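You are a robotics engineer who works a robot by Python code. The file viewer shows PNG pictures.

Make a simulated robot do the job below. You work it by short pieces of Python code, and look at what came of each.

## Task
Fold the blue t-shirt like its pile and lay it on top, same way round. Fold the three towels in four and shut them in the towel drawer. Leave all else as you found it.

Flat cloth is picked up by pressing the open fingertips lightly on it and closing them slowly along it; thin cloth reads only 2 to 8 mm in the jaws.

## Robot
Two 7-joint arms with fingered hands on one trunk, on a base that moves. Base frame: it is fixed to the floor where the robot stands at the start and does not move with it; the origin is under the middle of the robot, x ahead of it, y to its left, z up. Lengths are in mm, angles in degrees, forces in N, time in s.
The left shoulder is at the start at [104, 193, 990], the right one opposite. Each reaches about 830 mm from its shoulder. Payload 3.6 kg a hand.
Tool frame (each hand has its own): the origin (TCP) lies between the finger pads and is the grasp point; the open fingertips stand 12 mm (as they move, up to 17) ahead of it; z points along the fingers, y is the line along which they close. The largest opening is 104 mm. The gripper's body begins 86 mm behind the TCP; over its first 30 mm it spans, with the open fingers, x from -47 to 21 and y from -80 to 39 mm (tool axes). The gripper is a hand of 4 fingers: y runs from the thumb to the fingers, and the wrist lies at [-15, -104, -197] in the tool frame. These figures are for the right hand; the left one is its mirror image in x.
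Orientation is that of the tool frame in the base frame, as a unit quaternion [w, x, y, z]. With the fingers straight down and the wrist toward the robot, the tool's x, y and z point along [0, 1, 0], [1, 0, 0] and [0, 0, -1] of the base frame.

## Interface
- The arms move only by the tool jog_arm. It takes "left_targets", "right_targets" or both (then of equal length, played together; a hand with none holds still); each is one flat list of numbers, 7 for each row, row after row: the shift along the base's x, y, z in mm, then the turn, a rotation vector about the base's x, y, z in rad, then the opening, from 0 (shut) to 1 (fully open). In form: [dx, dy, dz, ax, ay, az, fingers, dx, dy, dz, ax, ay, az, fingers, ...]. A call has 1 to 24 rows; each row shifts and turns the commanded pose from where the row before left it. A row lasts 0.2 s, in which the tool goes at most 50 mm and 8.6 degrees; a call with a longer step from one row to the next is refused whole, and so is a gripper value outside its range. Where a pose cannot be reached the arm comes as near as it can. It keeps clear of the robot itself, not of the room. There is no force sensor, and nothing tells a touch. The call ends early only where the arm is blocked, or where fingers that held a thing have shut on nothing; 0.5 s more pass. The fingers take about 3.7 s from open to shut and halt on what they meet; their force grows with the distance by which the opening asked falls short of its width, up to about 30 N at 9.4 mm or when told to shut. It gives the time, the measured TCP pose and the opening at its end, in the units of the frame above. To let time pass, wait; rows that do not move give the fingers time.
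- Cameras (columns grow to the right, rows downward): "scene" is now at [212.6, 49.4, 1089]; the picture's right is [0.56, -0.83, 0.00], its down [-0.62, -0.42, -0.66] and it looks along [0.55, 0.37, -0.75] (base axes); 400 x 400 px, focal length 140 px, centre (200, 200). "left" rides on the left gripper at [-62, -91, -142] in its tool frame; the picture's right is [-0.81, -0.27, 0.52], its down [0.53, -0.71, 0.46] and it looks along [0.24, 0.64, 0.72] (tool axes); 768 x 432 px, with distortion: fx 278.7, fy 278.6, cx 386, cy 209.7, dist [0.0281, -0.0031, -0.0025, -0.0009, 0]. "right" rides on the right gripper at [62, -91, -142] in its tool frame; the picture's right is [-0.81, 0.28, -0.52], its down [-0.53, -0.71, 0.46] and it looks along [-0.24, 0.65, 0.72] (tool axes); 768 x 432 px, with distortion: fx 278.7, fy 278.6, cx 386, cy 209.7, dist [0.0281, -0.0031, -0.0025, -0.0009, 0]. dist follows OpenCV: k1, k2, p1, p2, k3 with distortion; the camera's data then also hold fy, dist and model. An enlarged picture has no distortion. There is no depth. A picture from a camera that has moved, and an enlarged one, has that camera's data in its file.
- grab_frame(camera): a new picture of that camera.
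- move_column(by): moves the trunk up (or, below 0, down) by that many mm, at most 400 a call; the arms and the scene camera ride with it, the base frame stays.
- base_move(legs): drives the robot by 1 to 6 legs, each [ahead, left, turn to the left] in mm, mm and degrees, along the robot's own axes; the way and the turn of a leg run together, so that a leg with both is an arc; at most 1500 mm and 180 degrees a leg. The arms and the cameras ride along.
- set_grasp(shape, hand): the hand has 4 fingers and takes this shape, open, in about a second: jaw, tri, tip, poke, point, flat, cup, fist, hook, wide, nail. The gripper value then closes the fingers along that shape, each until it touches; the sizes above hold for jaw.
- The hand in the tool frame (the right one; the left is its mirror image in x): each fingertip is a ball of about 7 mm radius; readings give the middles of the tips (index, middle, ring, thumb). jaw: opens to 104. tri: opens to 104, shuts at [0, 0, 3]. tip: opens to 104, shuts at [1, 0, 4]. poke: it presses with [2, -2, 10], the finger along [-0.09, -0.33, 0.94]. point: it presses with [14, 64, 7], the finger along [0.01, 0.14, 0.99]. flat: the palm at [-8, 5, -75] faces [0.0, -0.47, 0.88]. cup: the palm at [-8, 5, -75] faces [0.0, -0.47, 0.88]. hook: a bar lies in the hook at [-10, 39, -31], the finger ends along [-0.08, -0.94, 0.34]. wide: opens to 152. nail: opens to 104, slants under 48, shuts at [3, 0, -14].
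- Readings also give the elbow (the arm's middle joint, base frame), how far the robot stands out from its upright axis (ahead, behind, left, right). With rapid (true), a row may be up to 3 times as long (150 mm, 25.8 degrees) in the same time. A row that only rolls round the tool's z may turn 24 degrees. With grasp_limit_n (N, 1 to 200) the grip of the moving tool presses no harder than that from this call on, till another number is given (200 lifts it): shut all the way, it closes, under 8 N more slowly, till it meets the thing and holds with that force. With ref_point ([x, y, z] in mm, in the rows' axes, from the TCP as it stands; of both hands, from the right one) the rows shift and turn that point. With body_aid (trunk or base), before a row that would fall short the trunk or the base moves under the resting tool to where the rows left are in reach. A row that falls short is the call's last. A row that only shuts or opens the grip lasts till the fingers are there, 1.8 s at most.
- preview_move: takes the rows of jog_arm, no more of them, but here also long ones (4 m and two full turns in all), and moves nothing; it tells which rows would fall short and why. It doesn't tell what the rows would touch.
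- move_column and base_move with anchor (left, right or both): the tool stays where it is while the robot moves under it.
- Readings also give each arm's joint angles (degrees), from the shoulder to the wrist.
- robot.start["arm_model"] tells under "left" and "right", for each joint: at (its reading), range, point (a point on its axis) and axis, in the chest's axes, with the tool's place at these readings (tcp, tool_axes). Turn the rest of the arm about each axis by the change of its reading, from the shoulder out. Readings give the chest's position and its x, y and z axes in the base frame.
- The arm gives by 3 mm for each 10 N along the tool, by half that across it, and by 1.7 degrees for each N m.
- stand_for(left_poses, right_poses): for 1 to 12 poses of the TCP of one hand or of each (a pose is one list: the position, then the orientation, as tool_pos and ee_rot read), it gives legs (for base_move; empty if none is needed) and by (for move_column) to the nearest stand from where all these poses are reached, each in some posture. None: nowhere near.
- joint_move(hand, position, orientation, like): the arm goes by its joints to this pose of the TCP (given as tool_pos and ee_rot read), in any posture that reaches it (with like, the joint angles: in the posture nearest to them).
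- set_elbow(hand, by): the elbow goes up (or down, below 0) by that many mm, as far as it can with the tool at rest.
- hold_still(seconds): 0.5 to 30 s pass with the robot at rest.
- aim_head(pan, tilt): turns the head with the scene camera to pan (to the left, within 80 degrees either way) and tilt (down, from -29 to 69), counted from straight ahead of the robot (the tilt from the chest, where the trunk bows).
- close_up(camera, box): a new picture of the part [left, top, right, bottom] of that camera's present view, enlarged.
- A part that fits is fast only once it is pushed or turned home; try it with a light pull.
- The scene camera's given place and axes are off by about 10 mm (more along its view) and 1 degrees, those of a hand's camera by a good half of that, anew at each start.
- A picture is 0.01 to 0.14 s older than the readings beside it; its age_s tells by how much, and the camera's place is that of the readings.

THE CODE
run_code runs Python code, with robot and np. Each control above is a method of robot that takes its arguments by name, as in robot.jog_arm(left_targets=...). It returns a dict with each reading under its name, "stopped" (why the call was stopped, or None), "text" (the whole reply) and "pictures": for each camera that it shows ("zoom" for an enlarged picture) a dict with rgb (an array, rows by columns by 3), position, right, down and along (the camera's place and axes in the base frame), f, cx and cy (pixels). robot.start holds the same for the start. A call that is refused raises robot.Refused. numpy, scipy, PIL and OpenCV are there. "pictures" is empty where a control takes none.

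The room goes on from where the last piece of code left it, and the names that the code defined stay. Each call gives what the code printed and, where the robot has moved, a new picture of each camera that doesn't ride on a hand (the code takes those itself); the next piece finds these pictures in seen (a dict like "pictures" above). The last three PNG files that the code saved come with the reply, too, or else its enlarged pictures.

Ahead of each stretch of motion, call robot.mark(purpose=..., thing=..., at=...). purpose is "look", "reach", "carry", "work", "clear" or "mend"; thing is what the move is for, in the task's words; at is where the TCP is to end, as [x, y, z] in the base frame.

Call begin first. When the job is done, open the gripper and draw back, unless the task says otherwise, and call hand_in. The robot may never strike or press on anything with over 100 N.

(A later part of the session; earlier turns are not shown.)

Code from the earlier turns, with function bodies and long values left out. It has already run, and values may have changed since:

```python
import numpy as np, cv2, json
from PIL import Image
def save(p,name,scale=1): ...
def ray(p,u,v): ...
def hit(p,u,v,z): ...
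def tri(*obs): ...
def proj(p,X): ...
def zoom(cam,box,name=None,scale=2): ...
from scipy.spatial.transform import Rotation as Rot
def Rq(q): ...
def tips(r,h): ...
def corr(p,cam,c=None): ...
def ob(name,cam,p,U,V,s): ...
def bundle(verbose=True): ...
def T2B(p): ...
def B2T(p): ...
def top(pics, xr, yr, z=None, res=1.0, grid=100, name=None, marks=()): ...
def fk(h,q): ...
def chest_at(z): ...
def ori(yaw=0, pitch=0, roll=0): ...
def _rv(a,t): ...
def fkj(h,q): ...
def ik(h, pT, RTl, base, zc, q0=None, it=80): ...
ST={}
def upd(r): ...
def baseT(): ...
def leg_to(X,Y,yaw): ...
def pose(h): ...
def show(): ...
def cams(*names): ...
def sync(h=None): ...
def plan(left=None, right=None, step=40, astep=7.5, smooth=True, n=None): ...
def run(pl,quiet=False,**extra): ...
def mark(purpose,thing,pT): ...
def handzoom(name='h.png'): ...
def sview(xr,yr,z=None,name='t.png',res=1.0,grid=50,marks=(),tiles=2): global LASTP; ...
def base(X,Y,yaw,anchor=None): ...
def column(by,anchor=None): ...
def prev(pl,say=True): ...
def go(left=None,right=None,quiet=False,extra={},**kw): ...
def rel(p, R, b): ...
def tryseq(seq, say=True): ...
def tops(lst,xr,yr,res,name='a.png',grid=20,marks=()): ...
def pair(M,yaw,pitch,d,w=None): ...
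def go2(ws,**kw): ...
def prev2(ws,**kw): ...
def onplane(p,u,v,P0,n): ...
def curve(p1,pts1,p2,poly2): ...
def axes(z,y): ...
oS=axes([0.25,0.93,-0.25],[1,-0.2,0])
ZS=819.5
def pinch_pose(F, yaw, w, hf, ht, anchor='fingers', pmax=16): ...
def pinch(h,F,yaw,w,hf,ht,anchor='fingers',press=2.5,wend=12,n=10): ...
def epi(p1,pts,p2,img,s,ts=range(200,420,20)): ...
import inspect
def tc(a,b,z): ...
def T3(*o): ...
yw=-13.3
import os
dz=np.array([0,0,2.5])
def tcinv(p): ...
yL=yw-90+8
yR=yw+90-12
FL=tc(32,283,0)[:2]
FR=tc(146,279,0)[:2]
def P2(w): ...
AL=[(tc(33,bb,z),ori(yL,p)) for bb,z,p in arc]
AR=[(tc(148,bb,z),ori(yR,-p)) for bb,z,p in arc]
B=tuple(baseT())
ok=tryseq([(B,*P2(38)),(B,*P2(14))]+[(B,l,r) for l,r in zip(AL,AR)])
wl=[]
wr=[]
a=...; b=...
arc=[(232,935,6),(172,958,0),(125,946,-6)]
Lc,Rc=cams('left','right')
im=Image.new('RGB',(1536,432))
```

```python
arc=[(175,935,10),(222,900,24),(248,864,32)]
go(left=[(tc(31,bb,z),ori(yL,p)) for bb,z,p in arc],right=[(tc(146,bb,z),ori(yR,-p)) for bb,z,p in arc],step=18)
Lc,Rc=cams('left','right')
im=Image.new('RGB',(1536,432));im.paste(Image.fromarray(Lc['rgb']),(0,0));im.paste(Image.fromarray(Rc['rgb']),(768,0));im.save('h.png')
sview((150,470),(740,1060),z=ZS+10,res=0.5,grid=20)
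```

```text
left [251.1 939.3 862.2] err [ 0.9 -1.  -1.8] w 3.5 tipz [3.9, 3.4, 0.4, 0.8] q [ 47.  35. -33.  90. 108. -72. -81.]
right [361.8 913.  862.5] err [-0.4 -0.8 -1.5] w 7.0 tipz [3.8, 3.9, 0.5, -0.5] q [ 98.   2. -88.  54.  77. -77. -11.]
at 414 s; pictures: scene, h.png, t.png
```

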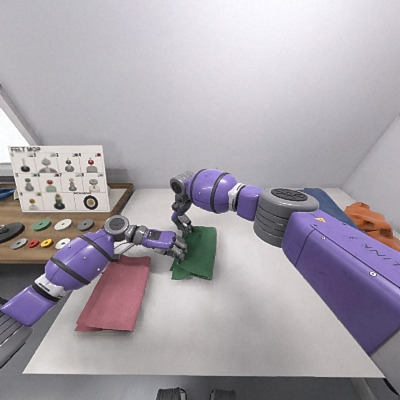

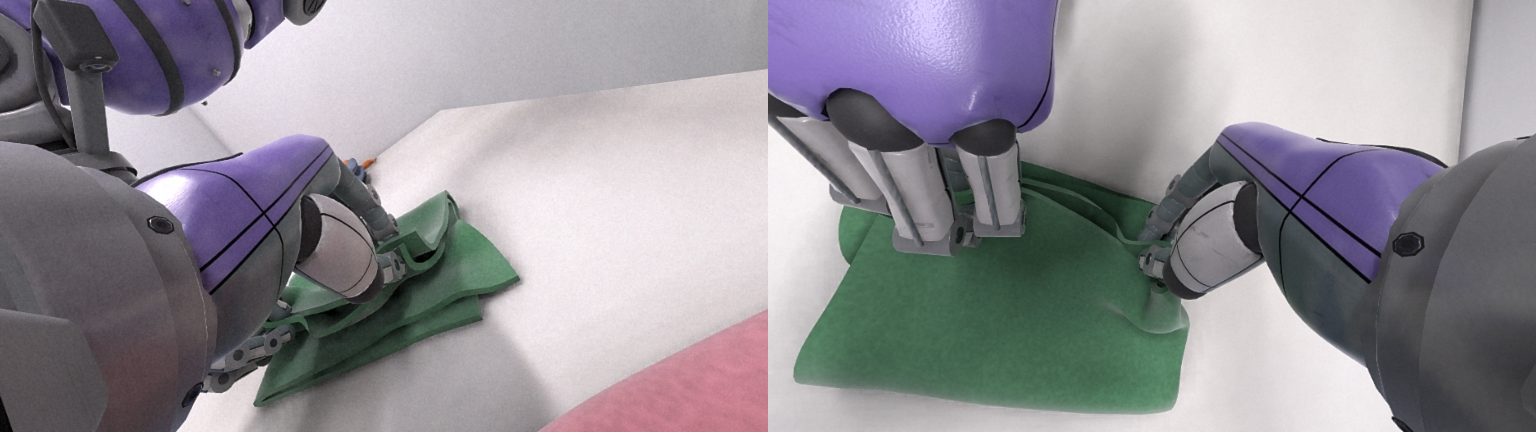

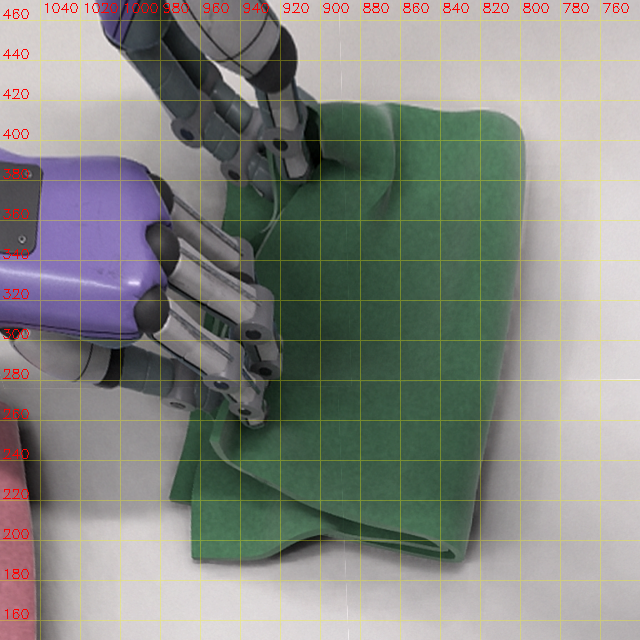

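```python
go(left=[(tc(28,256,859),ori(yL,32),0)],right=[(tc(146,248,860),ori(yR,-32),0)],n=2,quiet=True)
go(left=[(tc(28,261,859),ori(yL,30),26)],right=[(tc(147,254,859),ori(yR-3,-26),26)],n=5,quiet=True)
mark('clear','green towel',tc(135,280,965))
L=[(tc(28,300,855),ori(yL+5,22),28),(tc(26,325,882),ori(yL+10,18),30),(tc(5,330,965),ori(yw-50,12),40)]
R=[(tc(152,296,854),ori(yR-8,-12),28),(tc(152,315,884),ori(yR-14,-6),30),(tc(125,240,985),ori(yw+45,4),40)]
go(left=L,right=R,step=18)
Lc,Rc=cams('left','right')
im=Image.new('RGB',(1536,432));im.paste(Image.fromarray(Lc['rgb']),(0,0));im.paste(Image.fromarray(Rc['rgb']),(768,0));im.save('h.png')
sview((150,470),(740,1060),z=ZS+10,res=0.5,grid=20)
```

```text
left [ 244.6 1025.   963.3] err [ 0.8 -1.  -1.7] w 39.2 tipz [3.1, 3.6, 0.9, 2.8] q [ 46.  62. -27. 126.  84. -57. -22.]
right [339.3 909.9 984.2] err [-0.5 -0.9 -0.8] w 39.5 tipz [4.4, 3.7, 0.0, 3.0] q [ 99.  30. -81. 111.  47. -69.  52.]
at 419 s; pictures: scene, h.png, t.png
```

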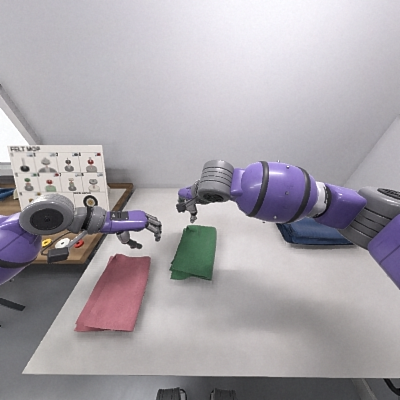

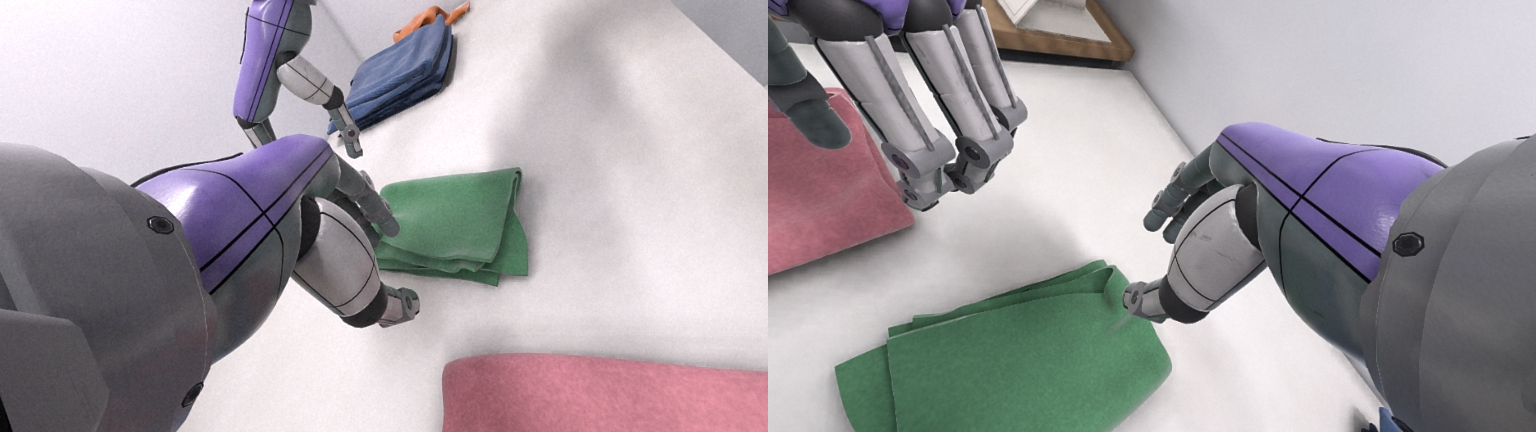

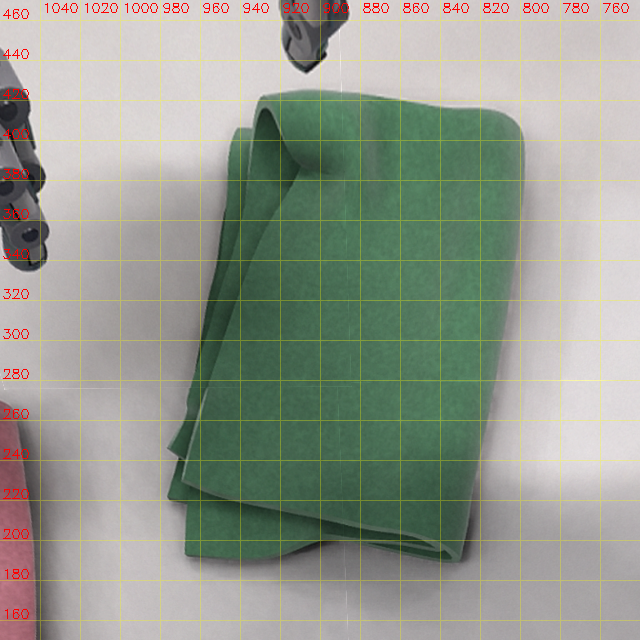

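```python
zs=corr(zoom('scene',[330,185,400,255]),'scene');save(zs,'zs.png',2)
zl=corr(zoom('left',[380,0,490,70]),'left');save(zl,'zl.png',1.5)
for B in [(-240,430,-45),(-230,400,-45),(-250,470,-50),(-220,450,-35)]:
    for zc in (1308,1225):
        print(B,zc,ik('left',[312,48,833],ori(-80,-3),B,zc),ik('left',[200,120,1350],ori(-50,60),B,zc))
print(oS, ST['stands out'])
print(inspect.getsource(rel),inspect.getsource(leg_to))
```

```text
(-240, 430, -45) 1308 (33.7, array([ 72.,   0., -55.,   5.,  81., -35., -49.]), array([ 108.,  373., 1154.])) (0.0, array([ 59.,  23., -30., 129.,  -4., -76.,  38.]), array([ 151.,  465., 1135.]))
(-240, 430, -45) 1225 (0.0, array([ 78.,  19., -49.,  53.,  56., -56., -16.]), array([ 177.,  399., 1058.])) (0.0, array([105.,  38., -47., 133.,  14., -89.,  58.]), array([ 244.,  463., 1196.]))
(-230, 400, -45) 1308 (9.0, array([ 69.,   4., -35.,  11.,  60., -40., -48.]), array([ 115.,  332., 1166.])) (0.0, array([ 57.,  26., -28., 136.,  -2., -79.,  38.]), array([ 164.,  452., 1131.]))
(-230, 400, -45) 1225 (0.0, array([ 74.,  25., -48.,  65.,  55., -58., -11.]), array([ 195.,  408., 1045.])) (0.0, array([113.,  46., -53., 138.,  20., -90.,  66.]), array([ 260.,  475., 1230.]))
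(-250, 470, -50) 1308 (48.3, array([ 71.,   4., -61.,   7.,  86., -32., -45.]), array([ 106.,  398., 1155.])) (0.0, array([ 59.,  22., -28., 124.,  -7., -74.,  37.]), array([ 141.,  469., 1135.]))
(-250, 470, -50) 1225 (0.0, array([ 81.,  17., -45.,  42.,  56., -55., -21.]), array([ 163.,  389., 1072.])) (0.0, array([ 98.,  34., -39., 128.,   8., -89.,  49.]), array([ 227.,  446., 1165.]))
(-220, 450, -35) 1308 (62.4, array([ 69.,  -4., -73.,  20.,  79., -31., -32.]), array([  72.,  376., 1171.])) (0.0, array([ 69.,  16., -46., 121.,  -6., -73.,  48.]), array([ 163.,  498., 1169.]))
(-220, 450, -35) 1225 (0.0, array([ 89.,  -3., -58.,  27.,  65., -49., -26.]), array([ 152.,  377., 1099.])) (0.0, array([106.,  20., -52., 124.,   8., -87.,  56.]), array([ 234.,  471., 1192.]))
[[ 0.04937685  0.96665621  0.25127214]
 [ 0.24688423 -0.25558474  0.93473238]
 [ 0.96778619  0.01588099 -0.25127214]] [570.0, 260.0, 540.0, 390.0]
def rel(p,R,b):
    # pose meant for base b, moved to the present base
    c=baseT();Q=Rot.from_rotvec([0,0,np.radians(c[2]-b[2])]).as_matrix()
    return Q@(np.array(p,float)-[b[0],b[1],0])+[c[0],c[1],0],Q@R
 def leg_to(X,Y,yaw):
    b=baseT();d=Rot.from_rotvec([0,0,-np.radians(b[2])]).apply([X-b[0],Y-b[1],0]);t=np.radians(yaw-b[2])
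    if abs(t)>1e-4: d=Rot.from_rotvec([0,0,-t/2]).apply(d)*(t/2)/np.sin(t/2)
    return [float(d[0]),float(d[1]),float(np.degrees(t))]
at 419 s; pictures: zs.png, zl.png
```

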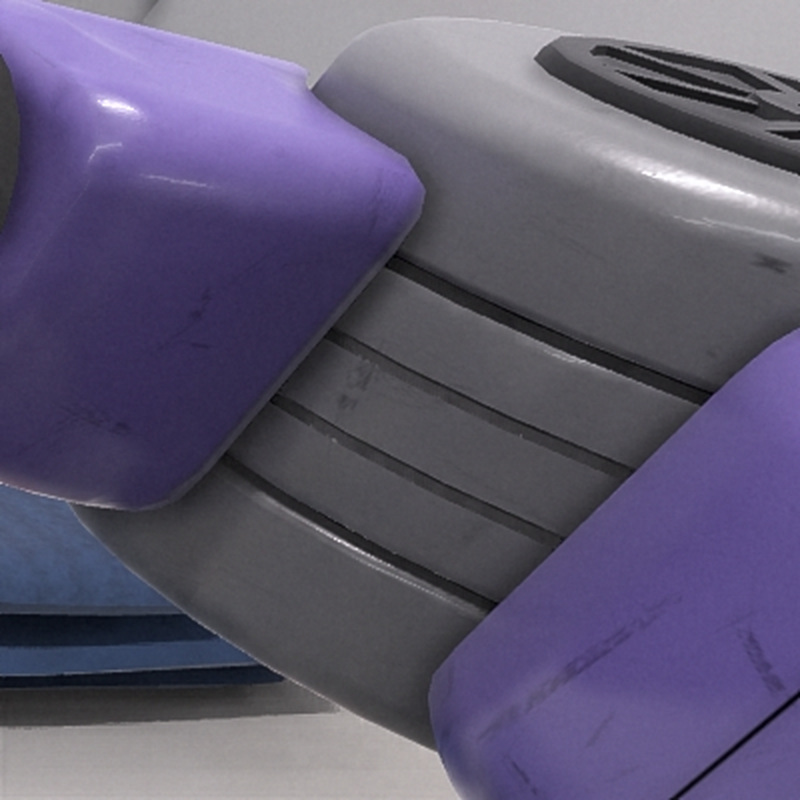

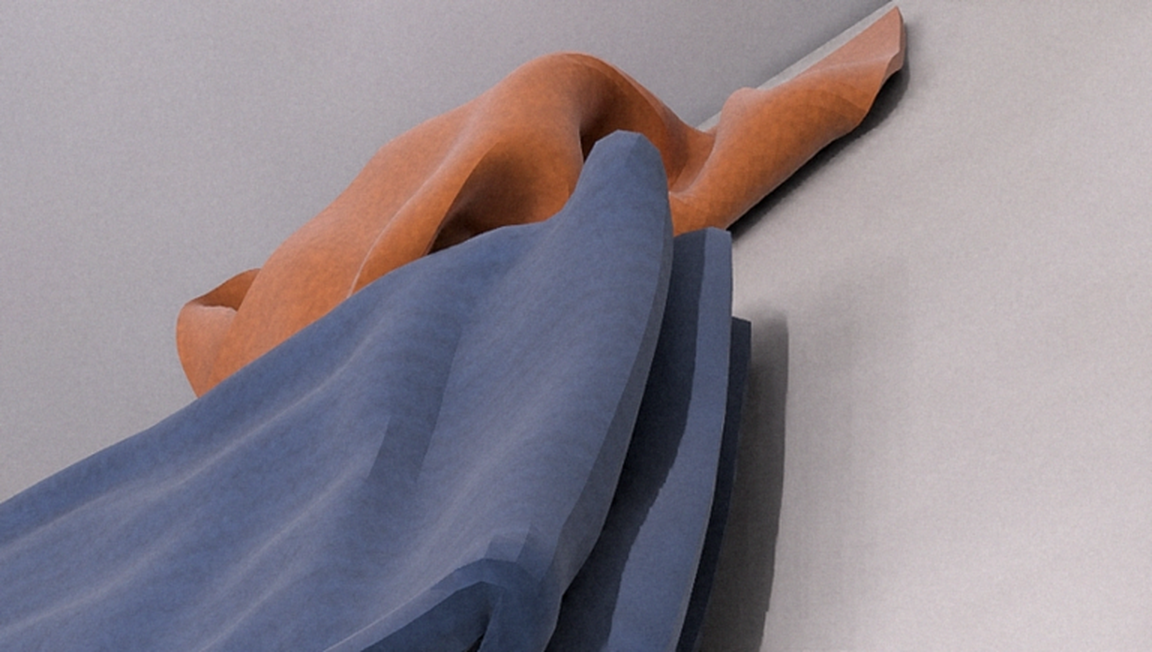

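```python
def legs_to(pts):
    b=baseT().copy();out=[]
    for X,Y,yaw in pts:
        d=Rot.from_rotvec([0,0,-np.radians(b[2])]).apply([X-b[0],Y-b[1],0]);t=np.radians(yaw-b[2])
        if abs(t)>1e-4: d=Rot.from_rotvec([0,0,-t/2]).apply(d)*(t/2)/np.sin(t/2)
        out.append([float(d[0]),float(d[1]),float(np.degrees(t))]);b=np.array([X,Y,yaw],float)
    return out
def drive(*pts):
    r=upd(robot.base_move(legs=legs_to(pts)));sync();show();print(r['stopped'],ST['stands out']);return r
B1=(-235,420,-45)
pl_,Rl_=rel([215,110,1000],ori(-70,0),B1);pr_,Rr_=rel([-70,140,1030],ori(-45+20,15),B1)
print(pl_,pr_)
pl=plan(left=[(pl_,Rl_,36)],right=[(pr_,Rr_,40)],step=35);prev(pl)
print(ik('right',[-70,140,1030],ori(-25,15),B1,1225,q0=ST['right_joint angles']))
```

```text
[ 368.92340971  982.83909898 1000.        ] [ 147.29038732  801.16960956 1030.        ]
7 rows right hand would fall short: row 4, 5, 6, 7 (row 4: joint 4 at its end (1 is at the shoulder); short by 3.0 mm and 0.0 degrees; the last pose is in reach with the trunk moved by -300.0 mm; with body_aid the robot looks for a place from which the rows are in reach)
(241.7, array([ 90.,  71., -78., 143.,  27., -90.,  81.]), array([-444.,  -46., 1170.]))
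at 419 s; pictures: scene
```

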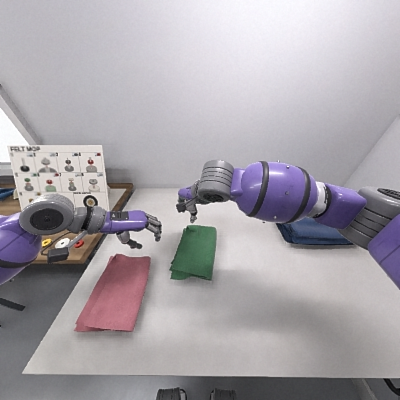

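```python
for B in [(-260,560,-70),(-240,520,-70),(-240,540,-62),(-250,500,-80)]:
    for zc in (1308,1225):
        print(B,zc,ik('left',[312,48,833],ori(-80,-3),B,zc),ik('left',[200,130,1350],ori(-60,60),B,zc))
B1=(-240,530,-70)
pl_,Rl_=rel([215,130,1000],ori(-80,0),B1);pr_,Rr_=rel([-235,105,960],ori(-70+15,15),B1)
print(pl_,pr_)
pl=plan(left=[(pl_,Rl_,36)],right=[(pr_,Rr_,40)],step=35);prev(pl)
print(ik('right',[-235,105,960],ori(-55,15),B1,1225,q0=ST['right_joint angles']),ik('left',[215,130,1000],ori(-80,0),B1,1225,q0=ST['left_joint angles']))
```

```text
(-260, 560, -70) 1308 (58.2, array([ 71.,  17., -51.,   3.,  83., -31., -43.]), array([ 107.,  407., 1157.])) (0.0, array([ 51.,  39., -11., 123.,   3., -66.,  36.]), array([ 167.,  506., 1138.]))
(-260, 560, -70) 1225 (0.0, array([ 81.,  28., -29.,  31.,  53., -53., -25.]), array([ 152.,  380., 1085.])) (0.0, array([ 89.,  58., -28., 127.,  18., -76.,  50.]), array([ 241.,  497., 1167.]))
(-240, 520, -70) 1308 (22.1, array([ 70.,  19., -43.,   4.,  77., -35., -44.]), array([ 134.,  376., 1155.])) (0.0, array([ 47.,  43.,  -9., 133.,   4., -72.,  39.]), array([ 198.,  493., 1139.]))
(-240, 520, -70) 1225 (0.0, array([ 68.,  38., -32.,  58.,  54., -57., -10.]), array([ 199.,  410., 1052.])) (0.0, array([ 95.,  67., -33., 135.,  23., -79.,  59.]), array([ 272.,  499., 1196.]))
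(-240, 540, -62) 1308 (56.3, array([ 72.,   9., -56.,   3.,  83., -30., -41.]), array([ 114.,  410., 1157.])) (0.0, array([ 56.,  32., -20., 123.,   1., -67.,  36.]), array([ 173.,  503., 1137.]))
(-240, 540, -62) 1225 (0.0, array([ 81.,  21., -37.,  36.,  53., -53., -20.]), array([ 167.,  391., 1078.])) (0.0, array([ 94.,  47., -34., 127.,  16., -79.,  50.]), array([ 252.,  485., 1165.]))
(-250, 500, -80) 1308 (0.0, array([ 51.,  36., -19.,  31.,  59., -44., -32.]), array([ 149.,  363., 1131.])) (0.0, array([ 22.,  60.,  16., 141.,  11., -72.,  49.]), array([ 223.,  511., 1167.]))
(-250, 500, -80) 1225 (0.0, array([ 49.,  55., -19.,  71.,  60., -55.,  -6.]), array([ 213.,  415., 1058.])) (0.0, array([ 27.,  82.,  40., 142.,  32., -76.,  58.]), array([ 261.,  506., 1192.]))
[ 361.84720931 1174.55658598 1000.        ] [234.06822428 742.3557866  960.        ]
8 rows right hand would fall short: row 7, 8 (row 7: joint 4 at its end (1 is at the shoulder); short by 8.0 mm and 1.0 degrees; the last pose is in reach with the trunk moved by 50.0 mm; with body_aid the robot looks for a place from which the rows are in reach)
(47.3, array([ 67.,  68., -67., 143.,  16., -70.,  69.]), array([-626.,  212., 1121.])) (0.0, array([ 78.,  67., -50., 109.,  63., -68.,  29.]), array([ 266.,  516., 1148.]))
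at 419 s; pictures: scene
```

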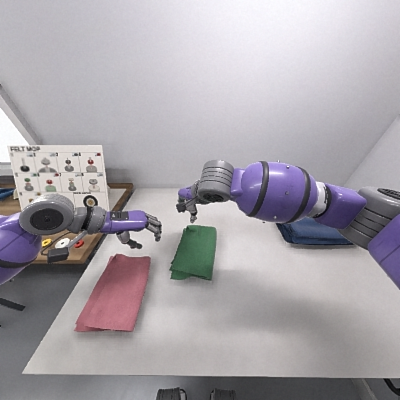

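```python
B1=(-245,545,-70);b0=baseT()
pr_=np.array([b0[0]+440,b0[1]-120,945]);
pl=plan(right=[(pr_,ori(15,8),40)],step=35)
if prev(pl):
    mark('reach','orange towel',[312,48,835])
    run(pl,True);print(B2T(ST['right_elbow']).round(),ST['stands out'])
    drive((-250,730,-32),B1)
    zs=corr(zoom('scene',[90,170,190,270]),'scene');save(zs,'zs.png',2)
```

```text
5 rows every row is in reach
[  59.  436. 1135.] [500.0, 260.0, 540.0, 510.0]
left [ 38.9 209.  963.2] y [-0.67 -0.72  0.21] z [-0.14 -0.15 -0.98] w 39.5 q [ 46.  62. -27. 126.  84. -57. -22.] el [ 240.  572. 1079.]
right [-200.1   90.5  943.8] y [ 0.57 -0.81  0.14] z [ 0.08 -0.11 -0.99] w 39.5 q [ 86.  59. -81. 137.  28. -71.  70.] el [-578.  175. 1135.]
base [-242.9  542.5  -69.4] chest z 1225.5 t 425.3
None [500.0, 260.0, 540.0, 510.0]
at 425 s; pictures: scene, zs.png
```

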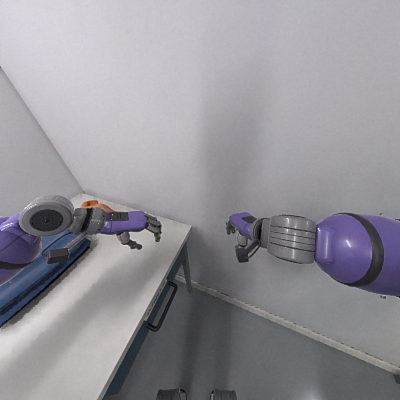

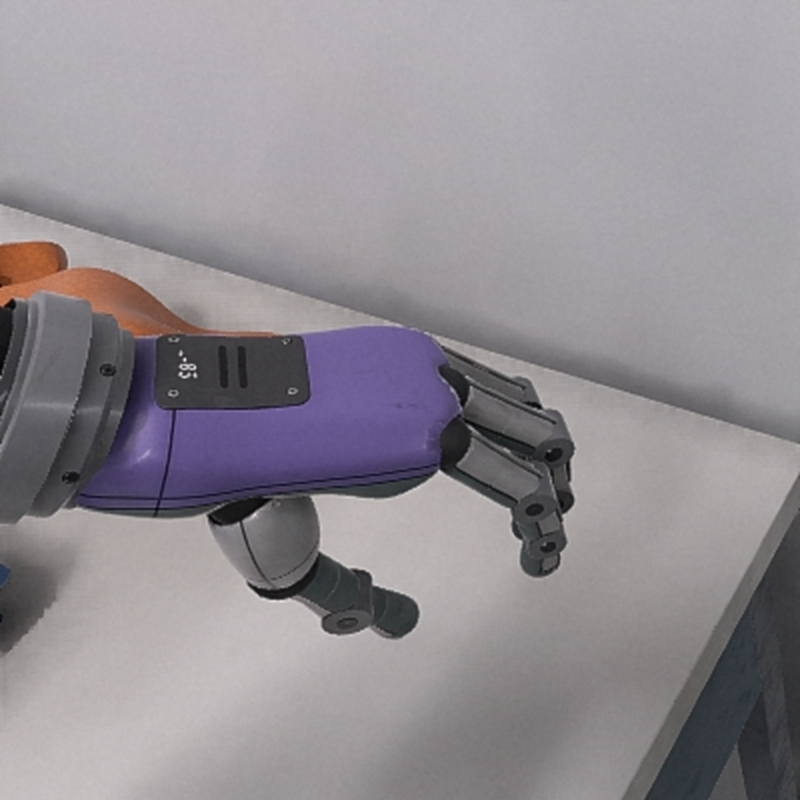

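```python
ZD1=corr(zoom('scene',[125,270,195,340]),'scene');save(ZD1,'zd1.png',2)
go(left=[([180,130,965],ori(-100,5),36),([285,85,925],ori(-78,0),36)],step=35)
Lc=corr(cams('left')[0],'left');save(Lc,'l.png',1.5)
S=corr(cams('scene')[0],'scene');zs=corr(zoom('scene',[70,170,170,270]),'scene')
top([S,zs],(220,480),(-40,260),z=ZS+3,res=0.4,grid=20,name='t1.png');top([Lc],(220,480),(-40,260),z=ZS+3,res=0.4,grid=20,name='t2.png')
def join(*n,out='t.png'):
    ims=[Image.open(x) for x in n];im=Image.new('RGB',(sum(i.width for i in ims),max(i.height for i in ims)));x=0
    for i in ims: im.paste(i,(x,0));x+=i.width
    im.save(out);[os.remove(x) for x in n]
join('t1.png','t2.png')
```

```text
left [284.8  85.  925. ] err [-0.2 -0.  -0. ] w 36.0 tipz [4.2, 4.2, 0.0, 3.3] q [ 68.  47. -33.  81.  53. -66.   6.]
at 427 s; pictures: scene, zd1.png, l.png, t.png
```

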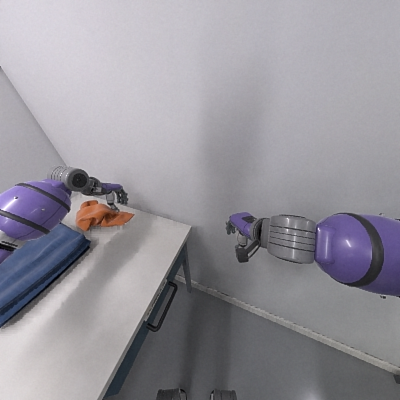

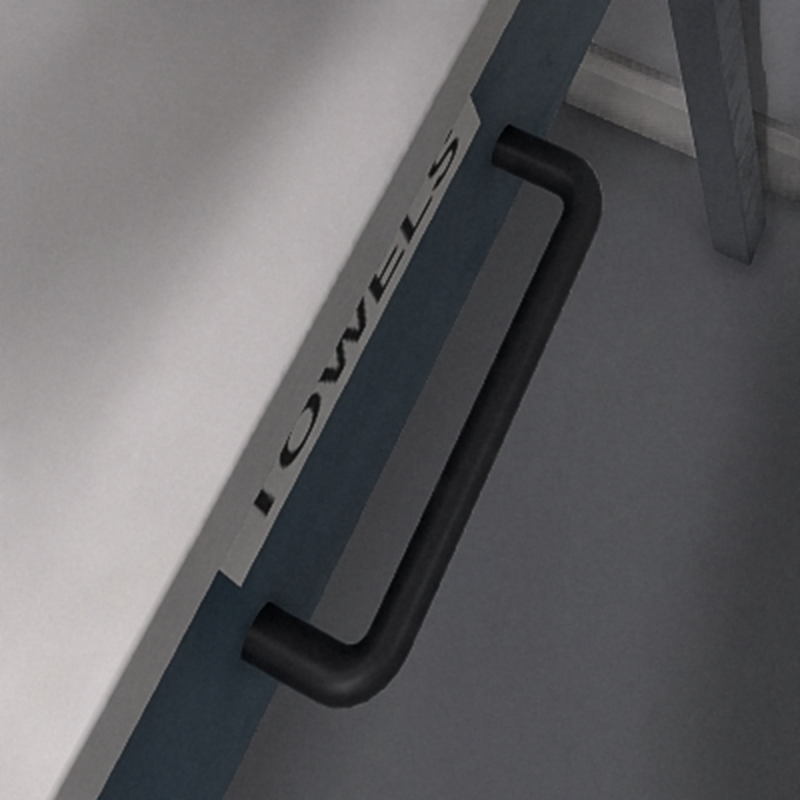

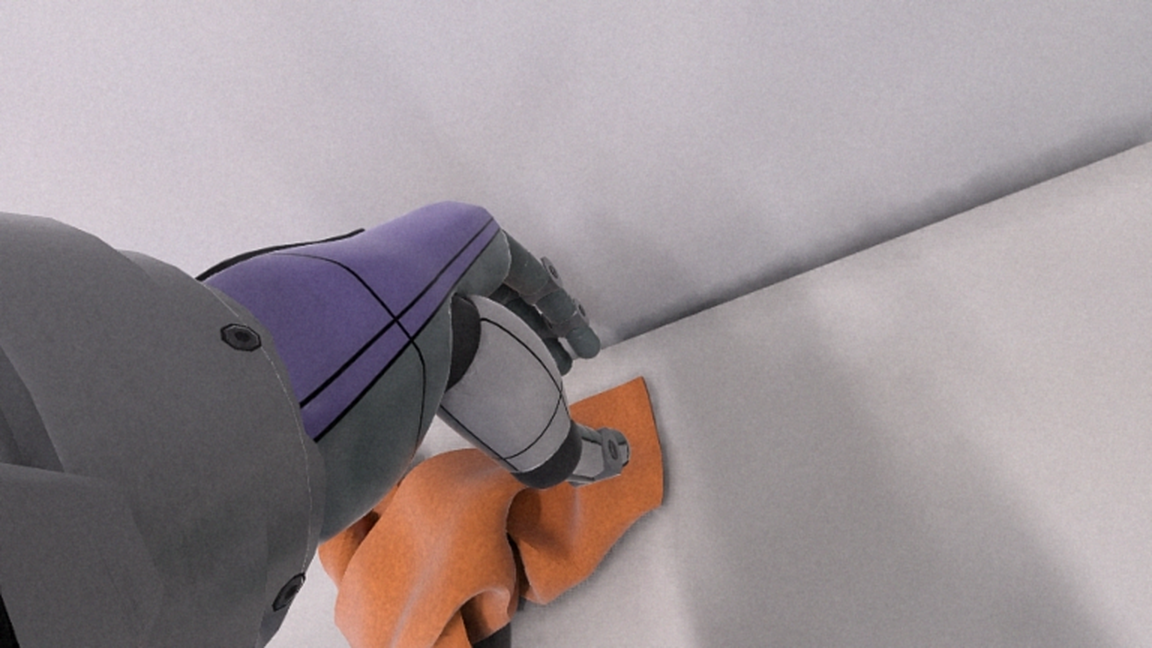

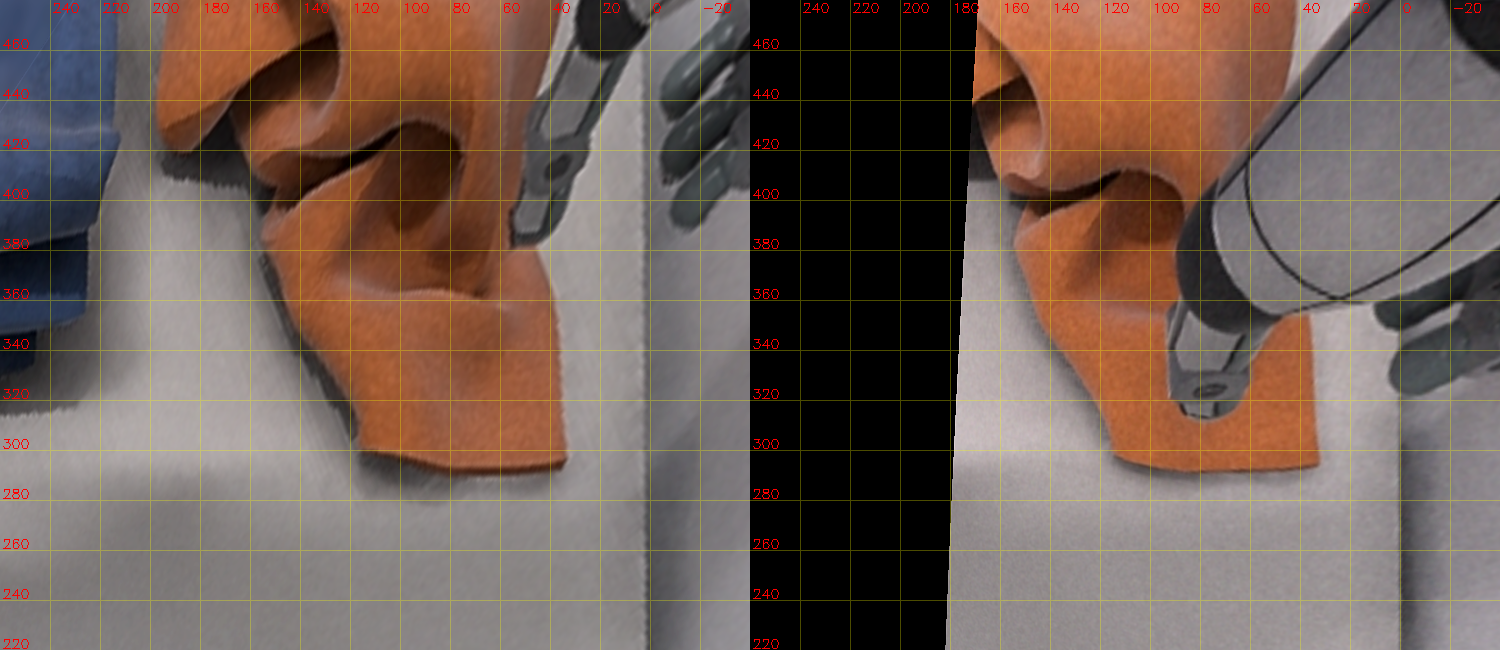

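```python
F=(312,65);p,R=pinch_pose(F,-86,31,820,824,'thumb');print(p)
mark('reach','orange towel',p)
go(left=[(p+[-4,8,35],R,31),(p+[0,0,8],R,31),(p-[0,0,2],R,31)],step=16)
pinch('left',F,-86,31,820,824,'thumb',press=2.5,wend=10,n=8)
zl=zoom('left',[300,170,520,340],'zl.png',1.5)
```

```text
[313.57678957  42.45085853 832.24497136]
left [314.8  44.6 831.9] err [1.2 2.2 1.7] w 31.2 tipz [4.5, 4.2, 0.9, 3.4] q [ 77.  31. -34.  40.  60. -54. -26.]
left [313.2  52.5 832.8] err [ 0.4 -0.4  3.1] w 0.0 tipz [3.6, 2.8, -1.2, 2.0] q [ 78.  31. -36.  40.  59. -58. -26.]
at 434 s; pictures: scene, zl.png
```

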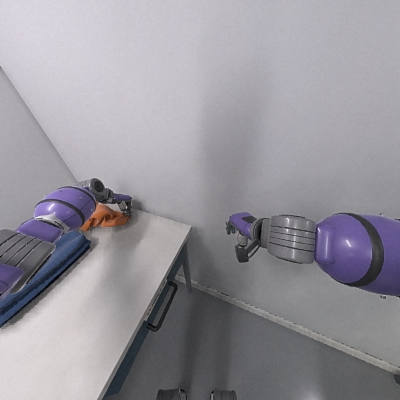

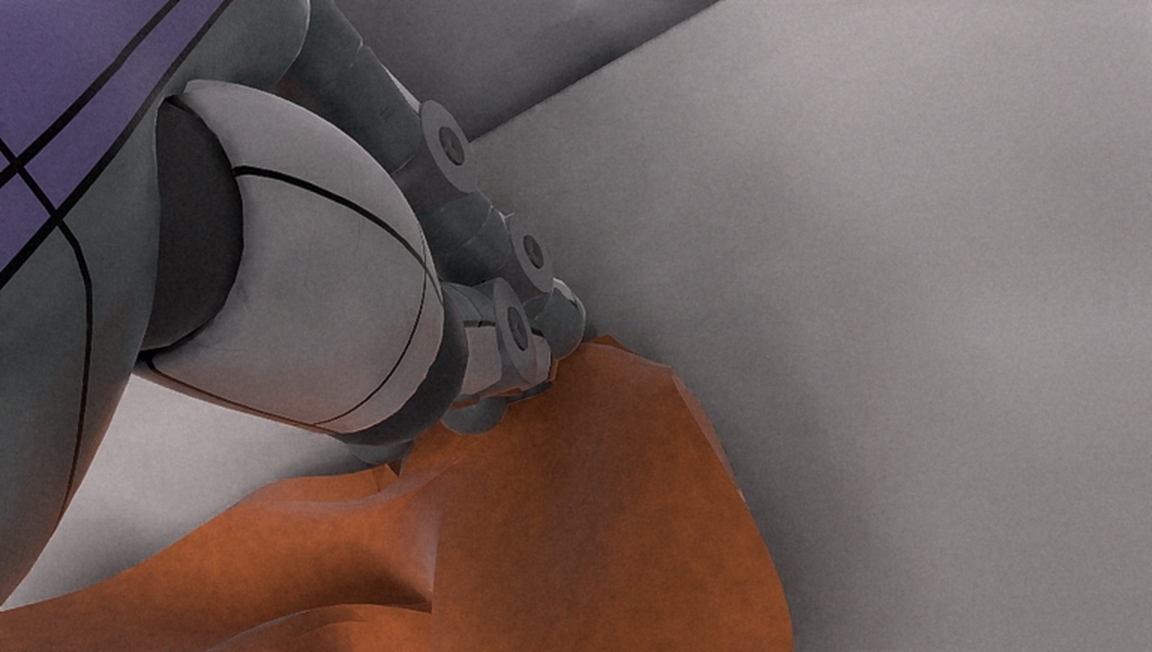

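```python
zs=corr(zoom('scene',[100,190,145,235]),'scene');save(zs,'zs.png',2.5)
print(B2T(tips(ST,'left')).round(1))
Lc=corr(cams('left')[0],'left');top([Lc],(220,420),(-20,200),z=ZS+3,res=0.35,grid=20,name='t.png')
```

```text
[[306.8  48.6 828.8]
 [323.1  56.4 830.3]
 [340.   54.3 834. ]
 [313.1  51.7 830.7]]
at 434 s; pictures: zs.png, t.png
```

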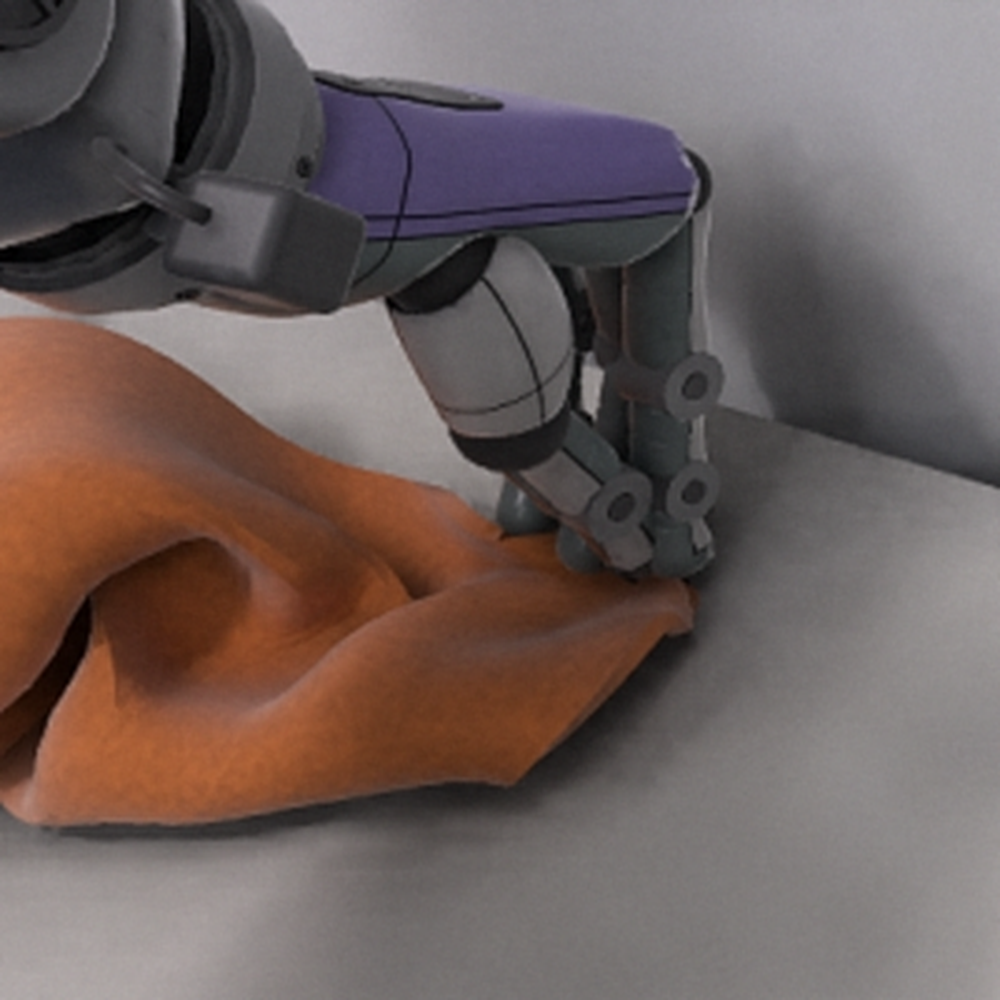

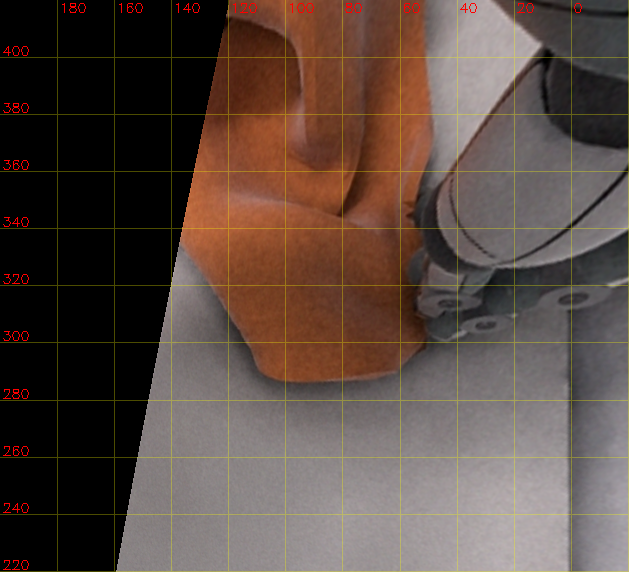

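```python
mark('mend','orange towel',[310,66,880])
go(left=[([313,54,850],None,14),([310,64,885],ori(-86,0),42)],n=6)
Lc=corr(cams('left')[0],'left');zl=corr(zoom('left',[330,180,530,400],'zl.png',1.3),'left')
zs=corr(zoom('scene',[100,195,140,235]),'scene');save(zs,'zs.png',2.2)
top([Lc,zl],(240,420),(0,200),z=ZS+4,res=0.3,grid=20,name='t1.png');top([zs],(240,420),(0,200),z=ZS+4,res=0.3,grid=20,name='t2.png');join('t1.png','t2.png')
```

```text
left [310.3  64.  884.7] err [ 0.3 -0.  -0.3] w 36.5 tipz [5.0, 4.0, 0.9, 2.8] q [ 72.  40. -32.  62.  59. -60. -16.]
at 435 s; pictures: scene, zl.png, zs.png, t.png
```

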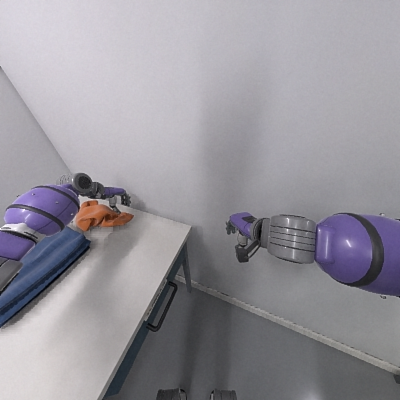

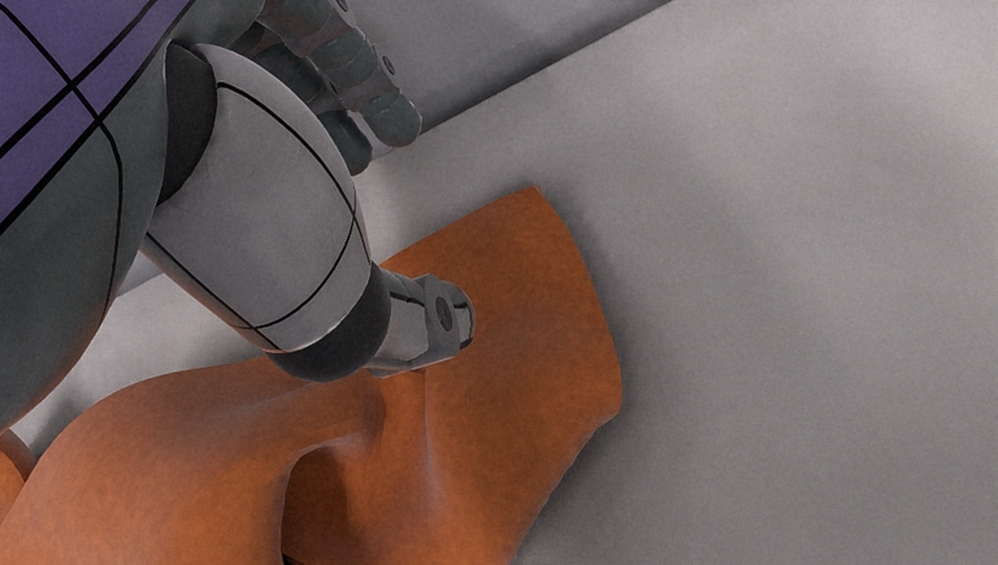

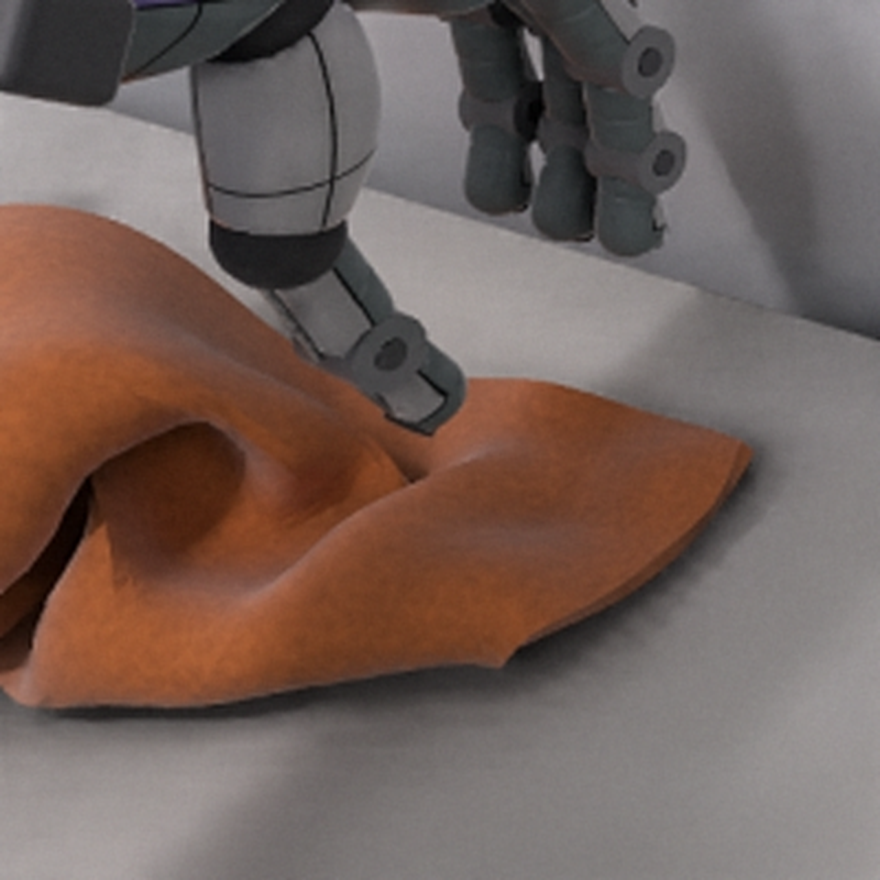

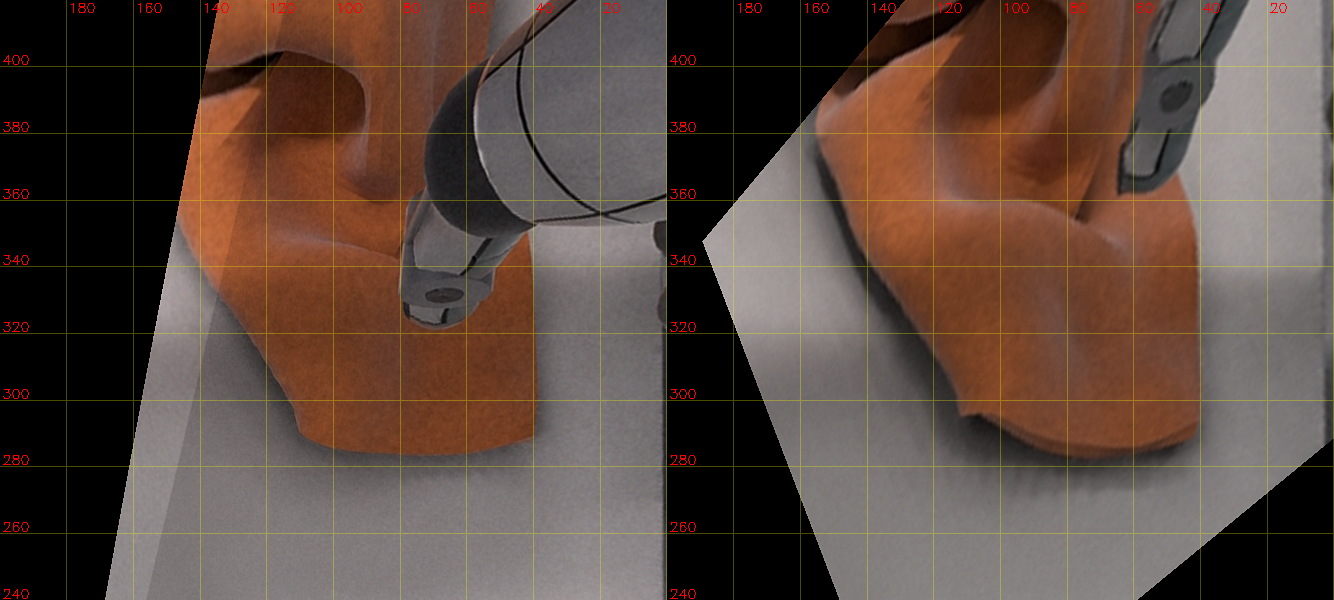

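```python
F=(305,75);p,R=pinch_pose(F,-88,38,822,822,'thumb');print(p)
go(left=[(p+[0,0,12],R,38),(p-[0,0,2.5],R,38)],step=14)
print(B2T(tips(ST,'left')).round(1))
pinch('left',F,-88,38,822,822,'thumb',press=3,wend=12,n=9)
print(B2T(tips(ST,'left')).round(1))
zl=zoom('left',[300,170,520,340],'zl.png',1.5)
zs=corr(zoom('scene',[100,190,145,235]),'scene');save(zs,'zs.png',2)
```

```text
[305.90449389  49.09868396 832.24864868]
left [306.   49.  833.2] err [ 0.1 -0.1  3.5] w 38.5 tipz [4.2, 3.5, 0.4, 3.6] q [ 71.  34. -32.  50.  62. -53. -27.]
[[300.7  22.6 829.7]
 [317.9  23.3 830.4]
 [333.7  24.  833.6]
 [304.7  75.7 828.9]]
left [304.9  60.8 831.7] err [-0.6 -1.3  2.5] w 7.5 tipz [3.7, 2.7, 0.3, 0.2] q [ 67.  38. -33.  56.  64. -50. -24.]
[[303.5  47.6 828.8]
 [315.8  48.6 829.8]
 [332.8  54.6 832. ]
 [308.1  63.9 831.3]]
at 441 s; pictures: scene, zl.png, zs.png
```

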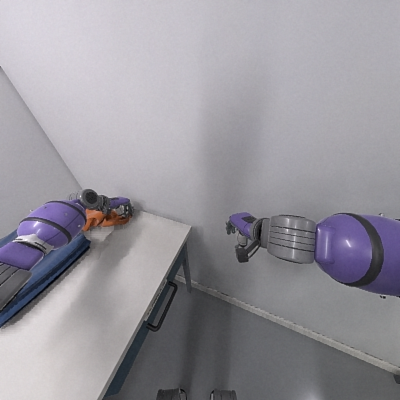

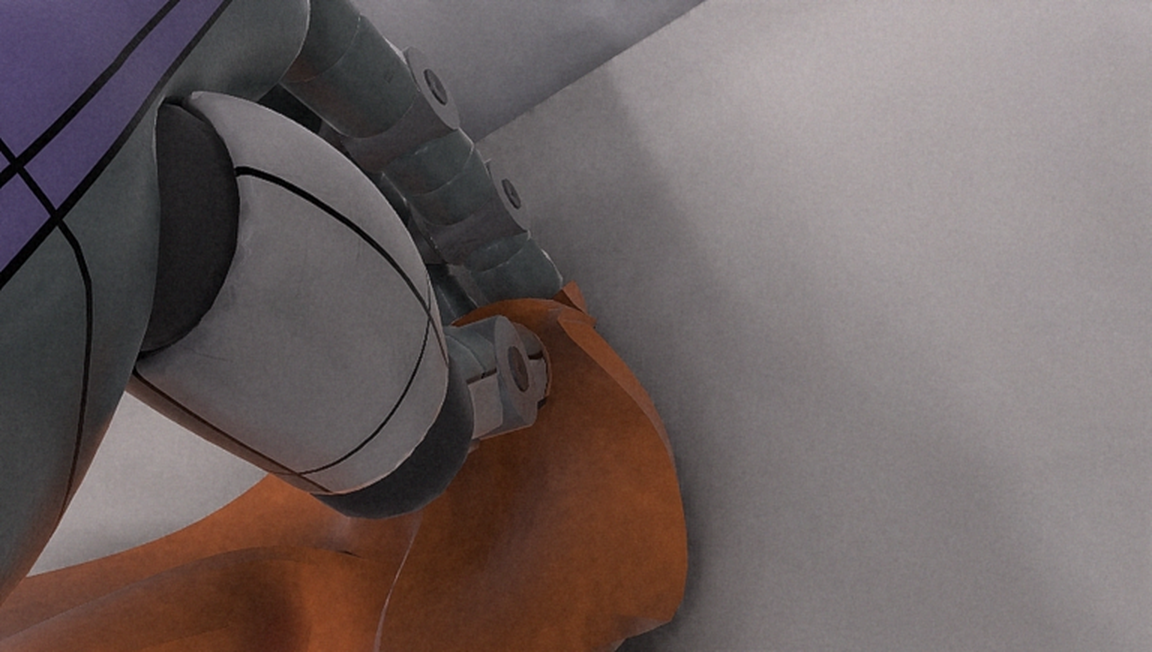

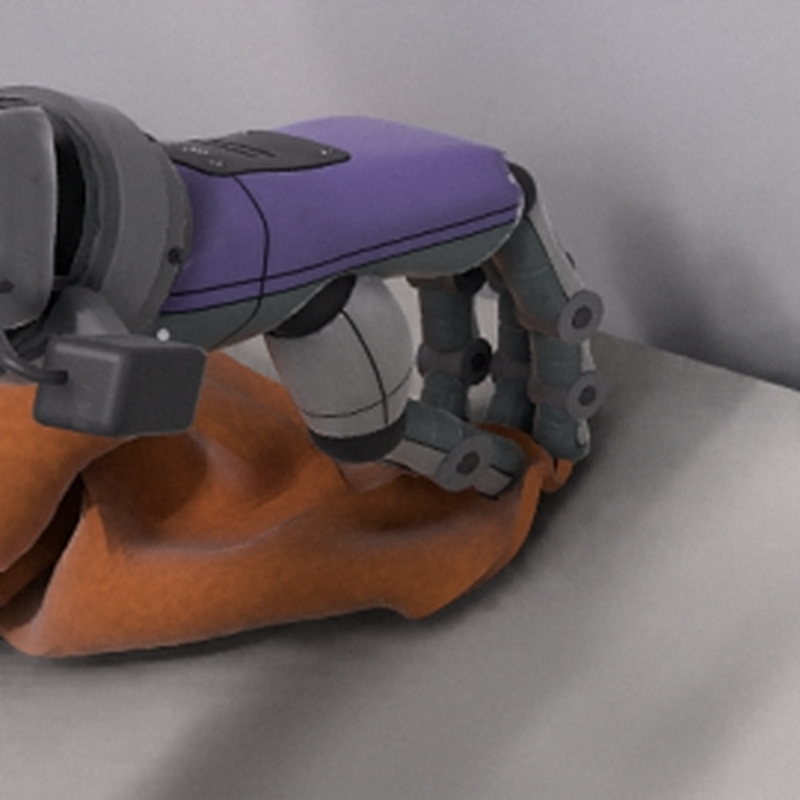

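```python
mark('carry','orange towel',[175,160,1400])
go(left=[([302,64,870],ori(-88,4)),([265,85,960],ori(-86,14)),([225,110,1080],ori(-84,30))],step=25)
zl=zoom('left',[250,170,560,432],'zl.png',1.2)
pl=plan(left=[([205,125,1200],ori(-82,48)),([195,135,1320],ori(-80,62))],step=28);prev(pl)
```

```text
left [ 224.2  109.8 1079.9] err [-0.8 -0.2 -0.1] w 4.2 tipz [4.6, 4.0, -0.6, -0.2] q [ 49.  60. -12. 116.  50. -51.  20.]
9 rows every row is in reach
at 444 s; pictures: scene, zl.png
```

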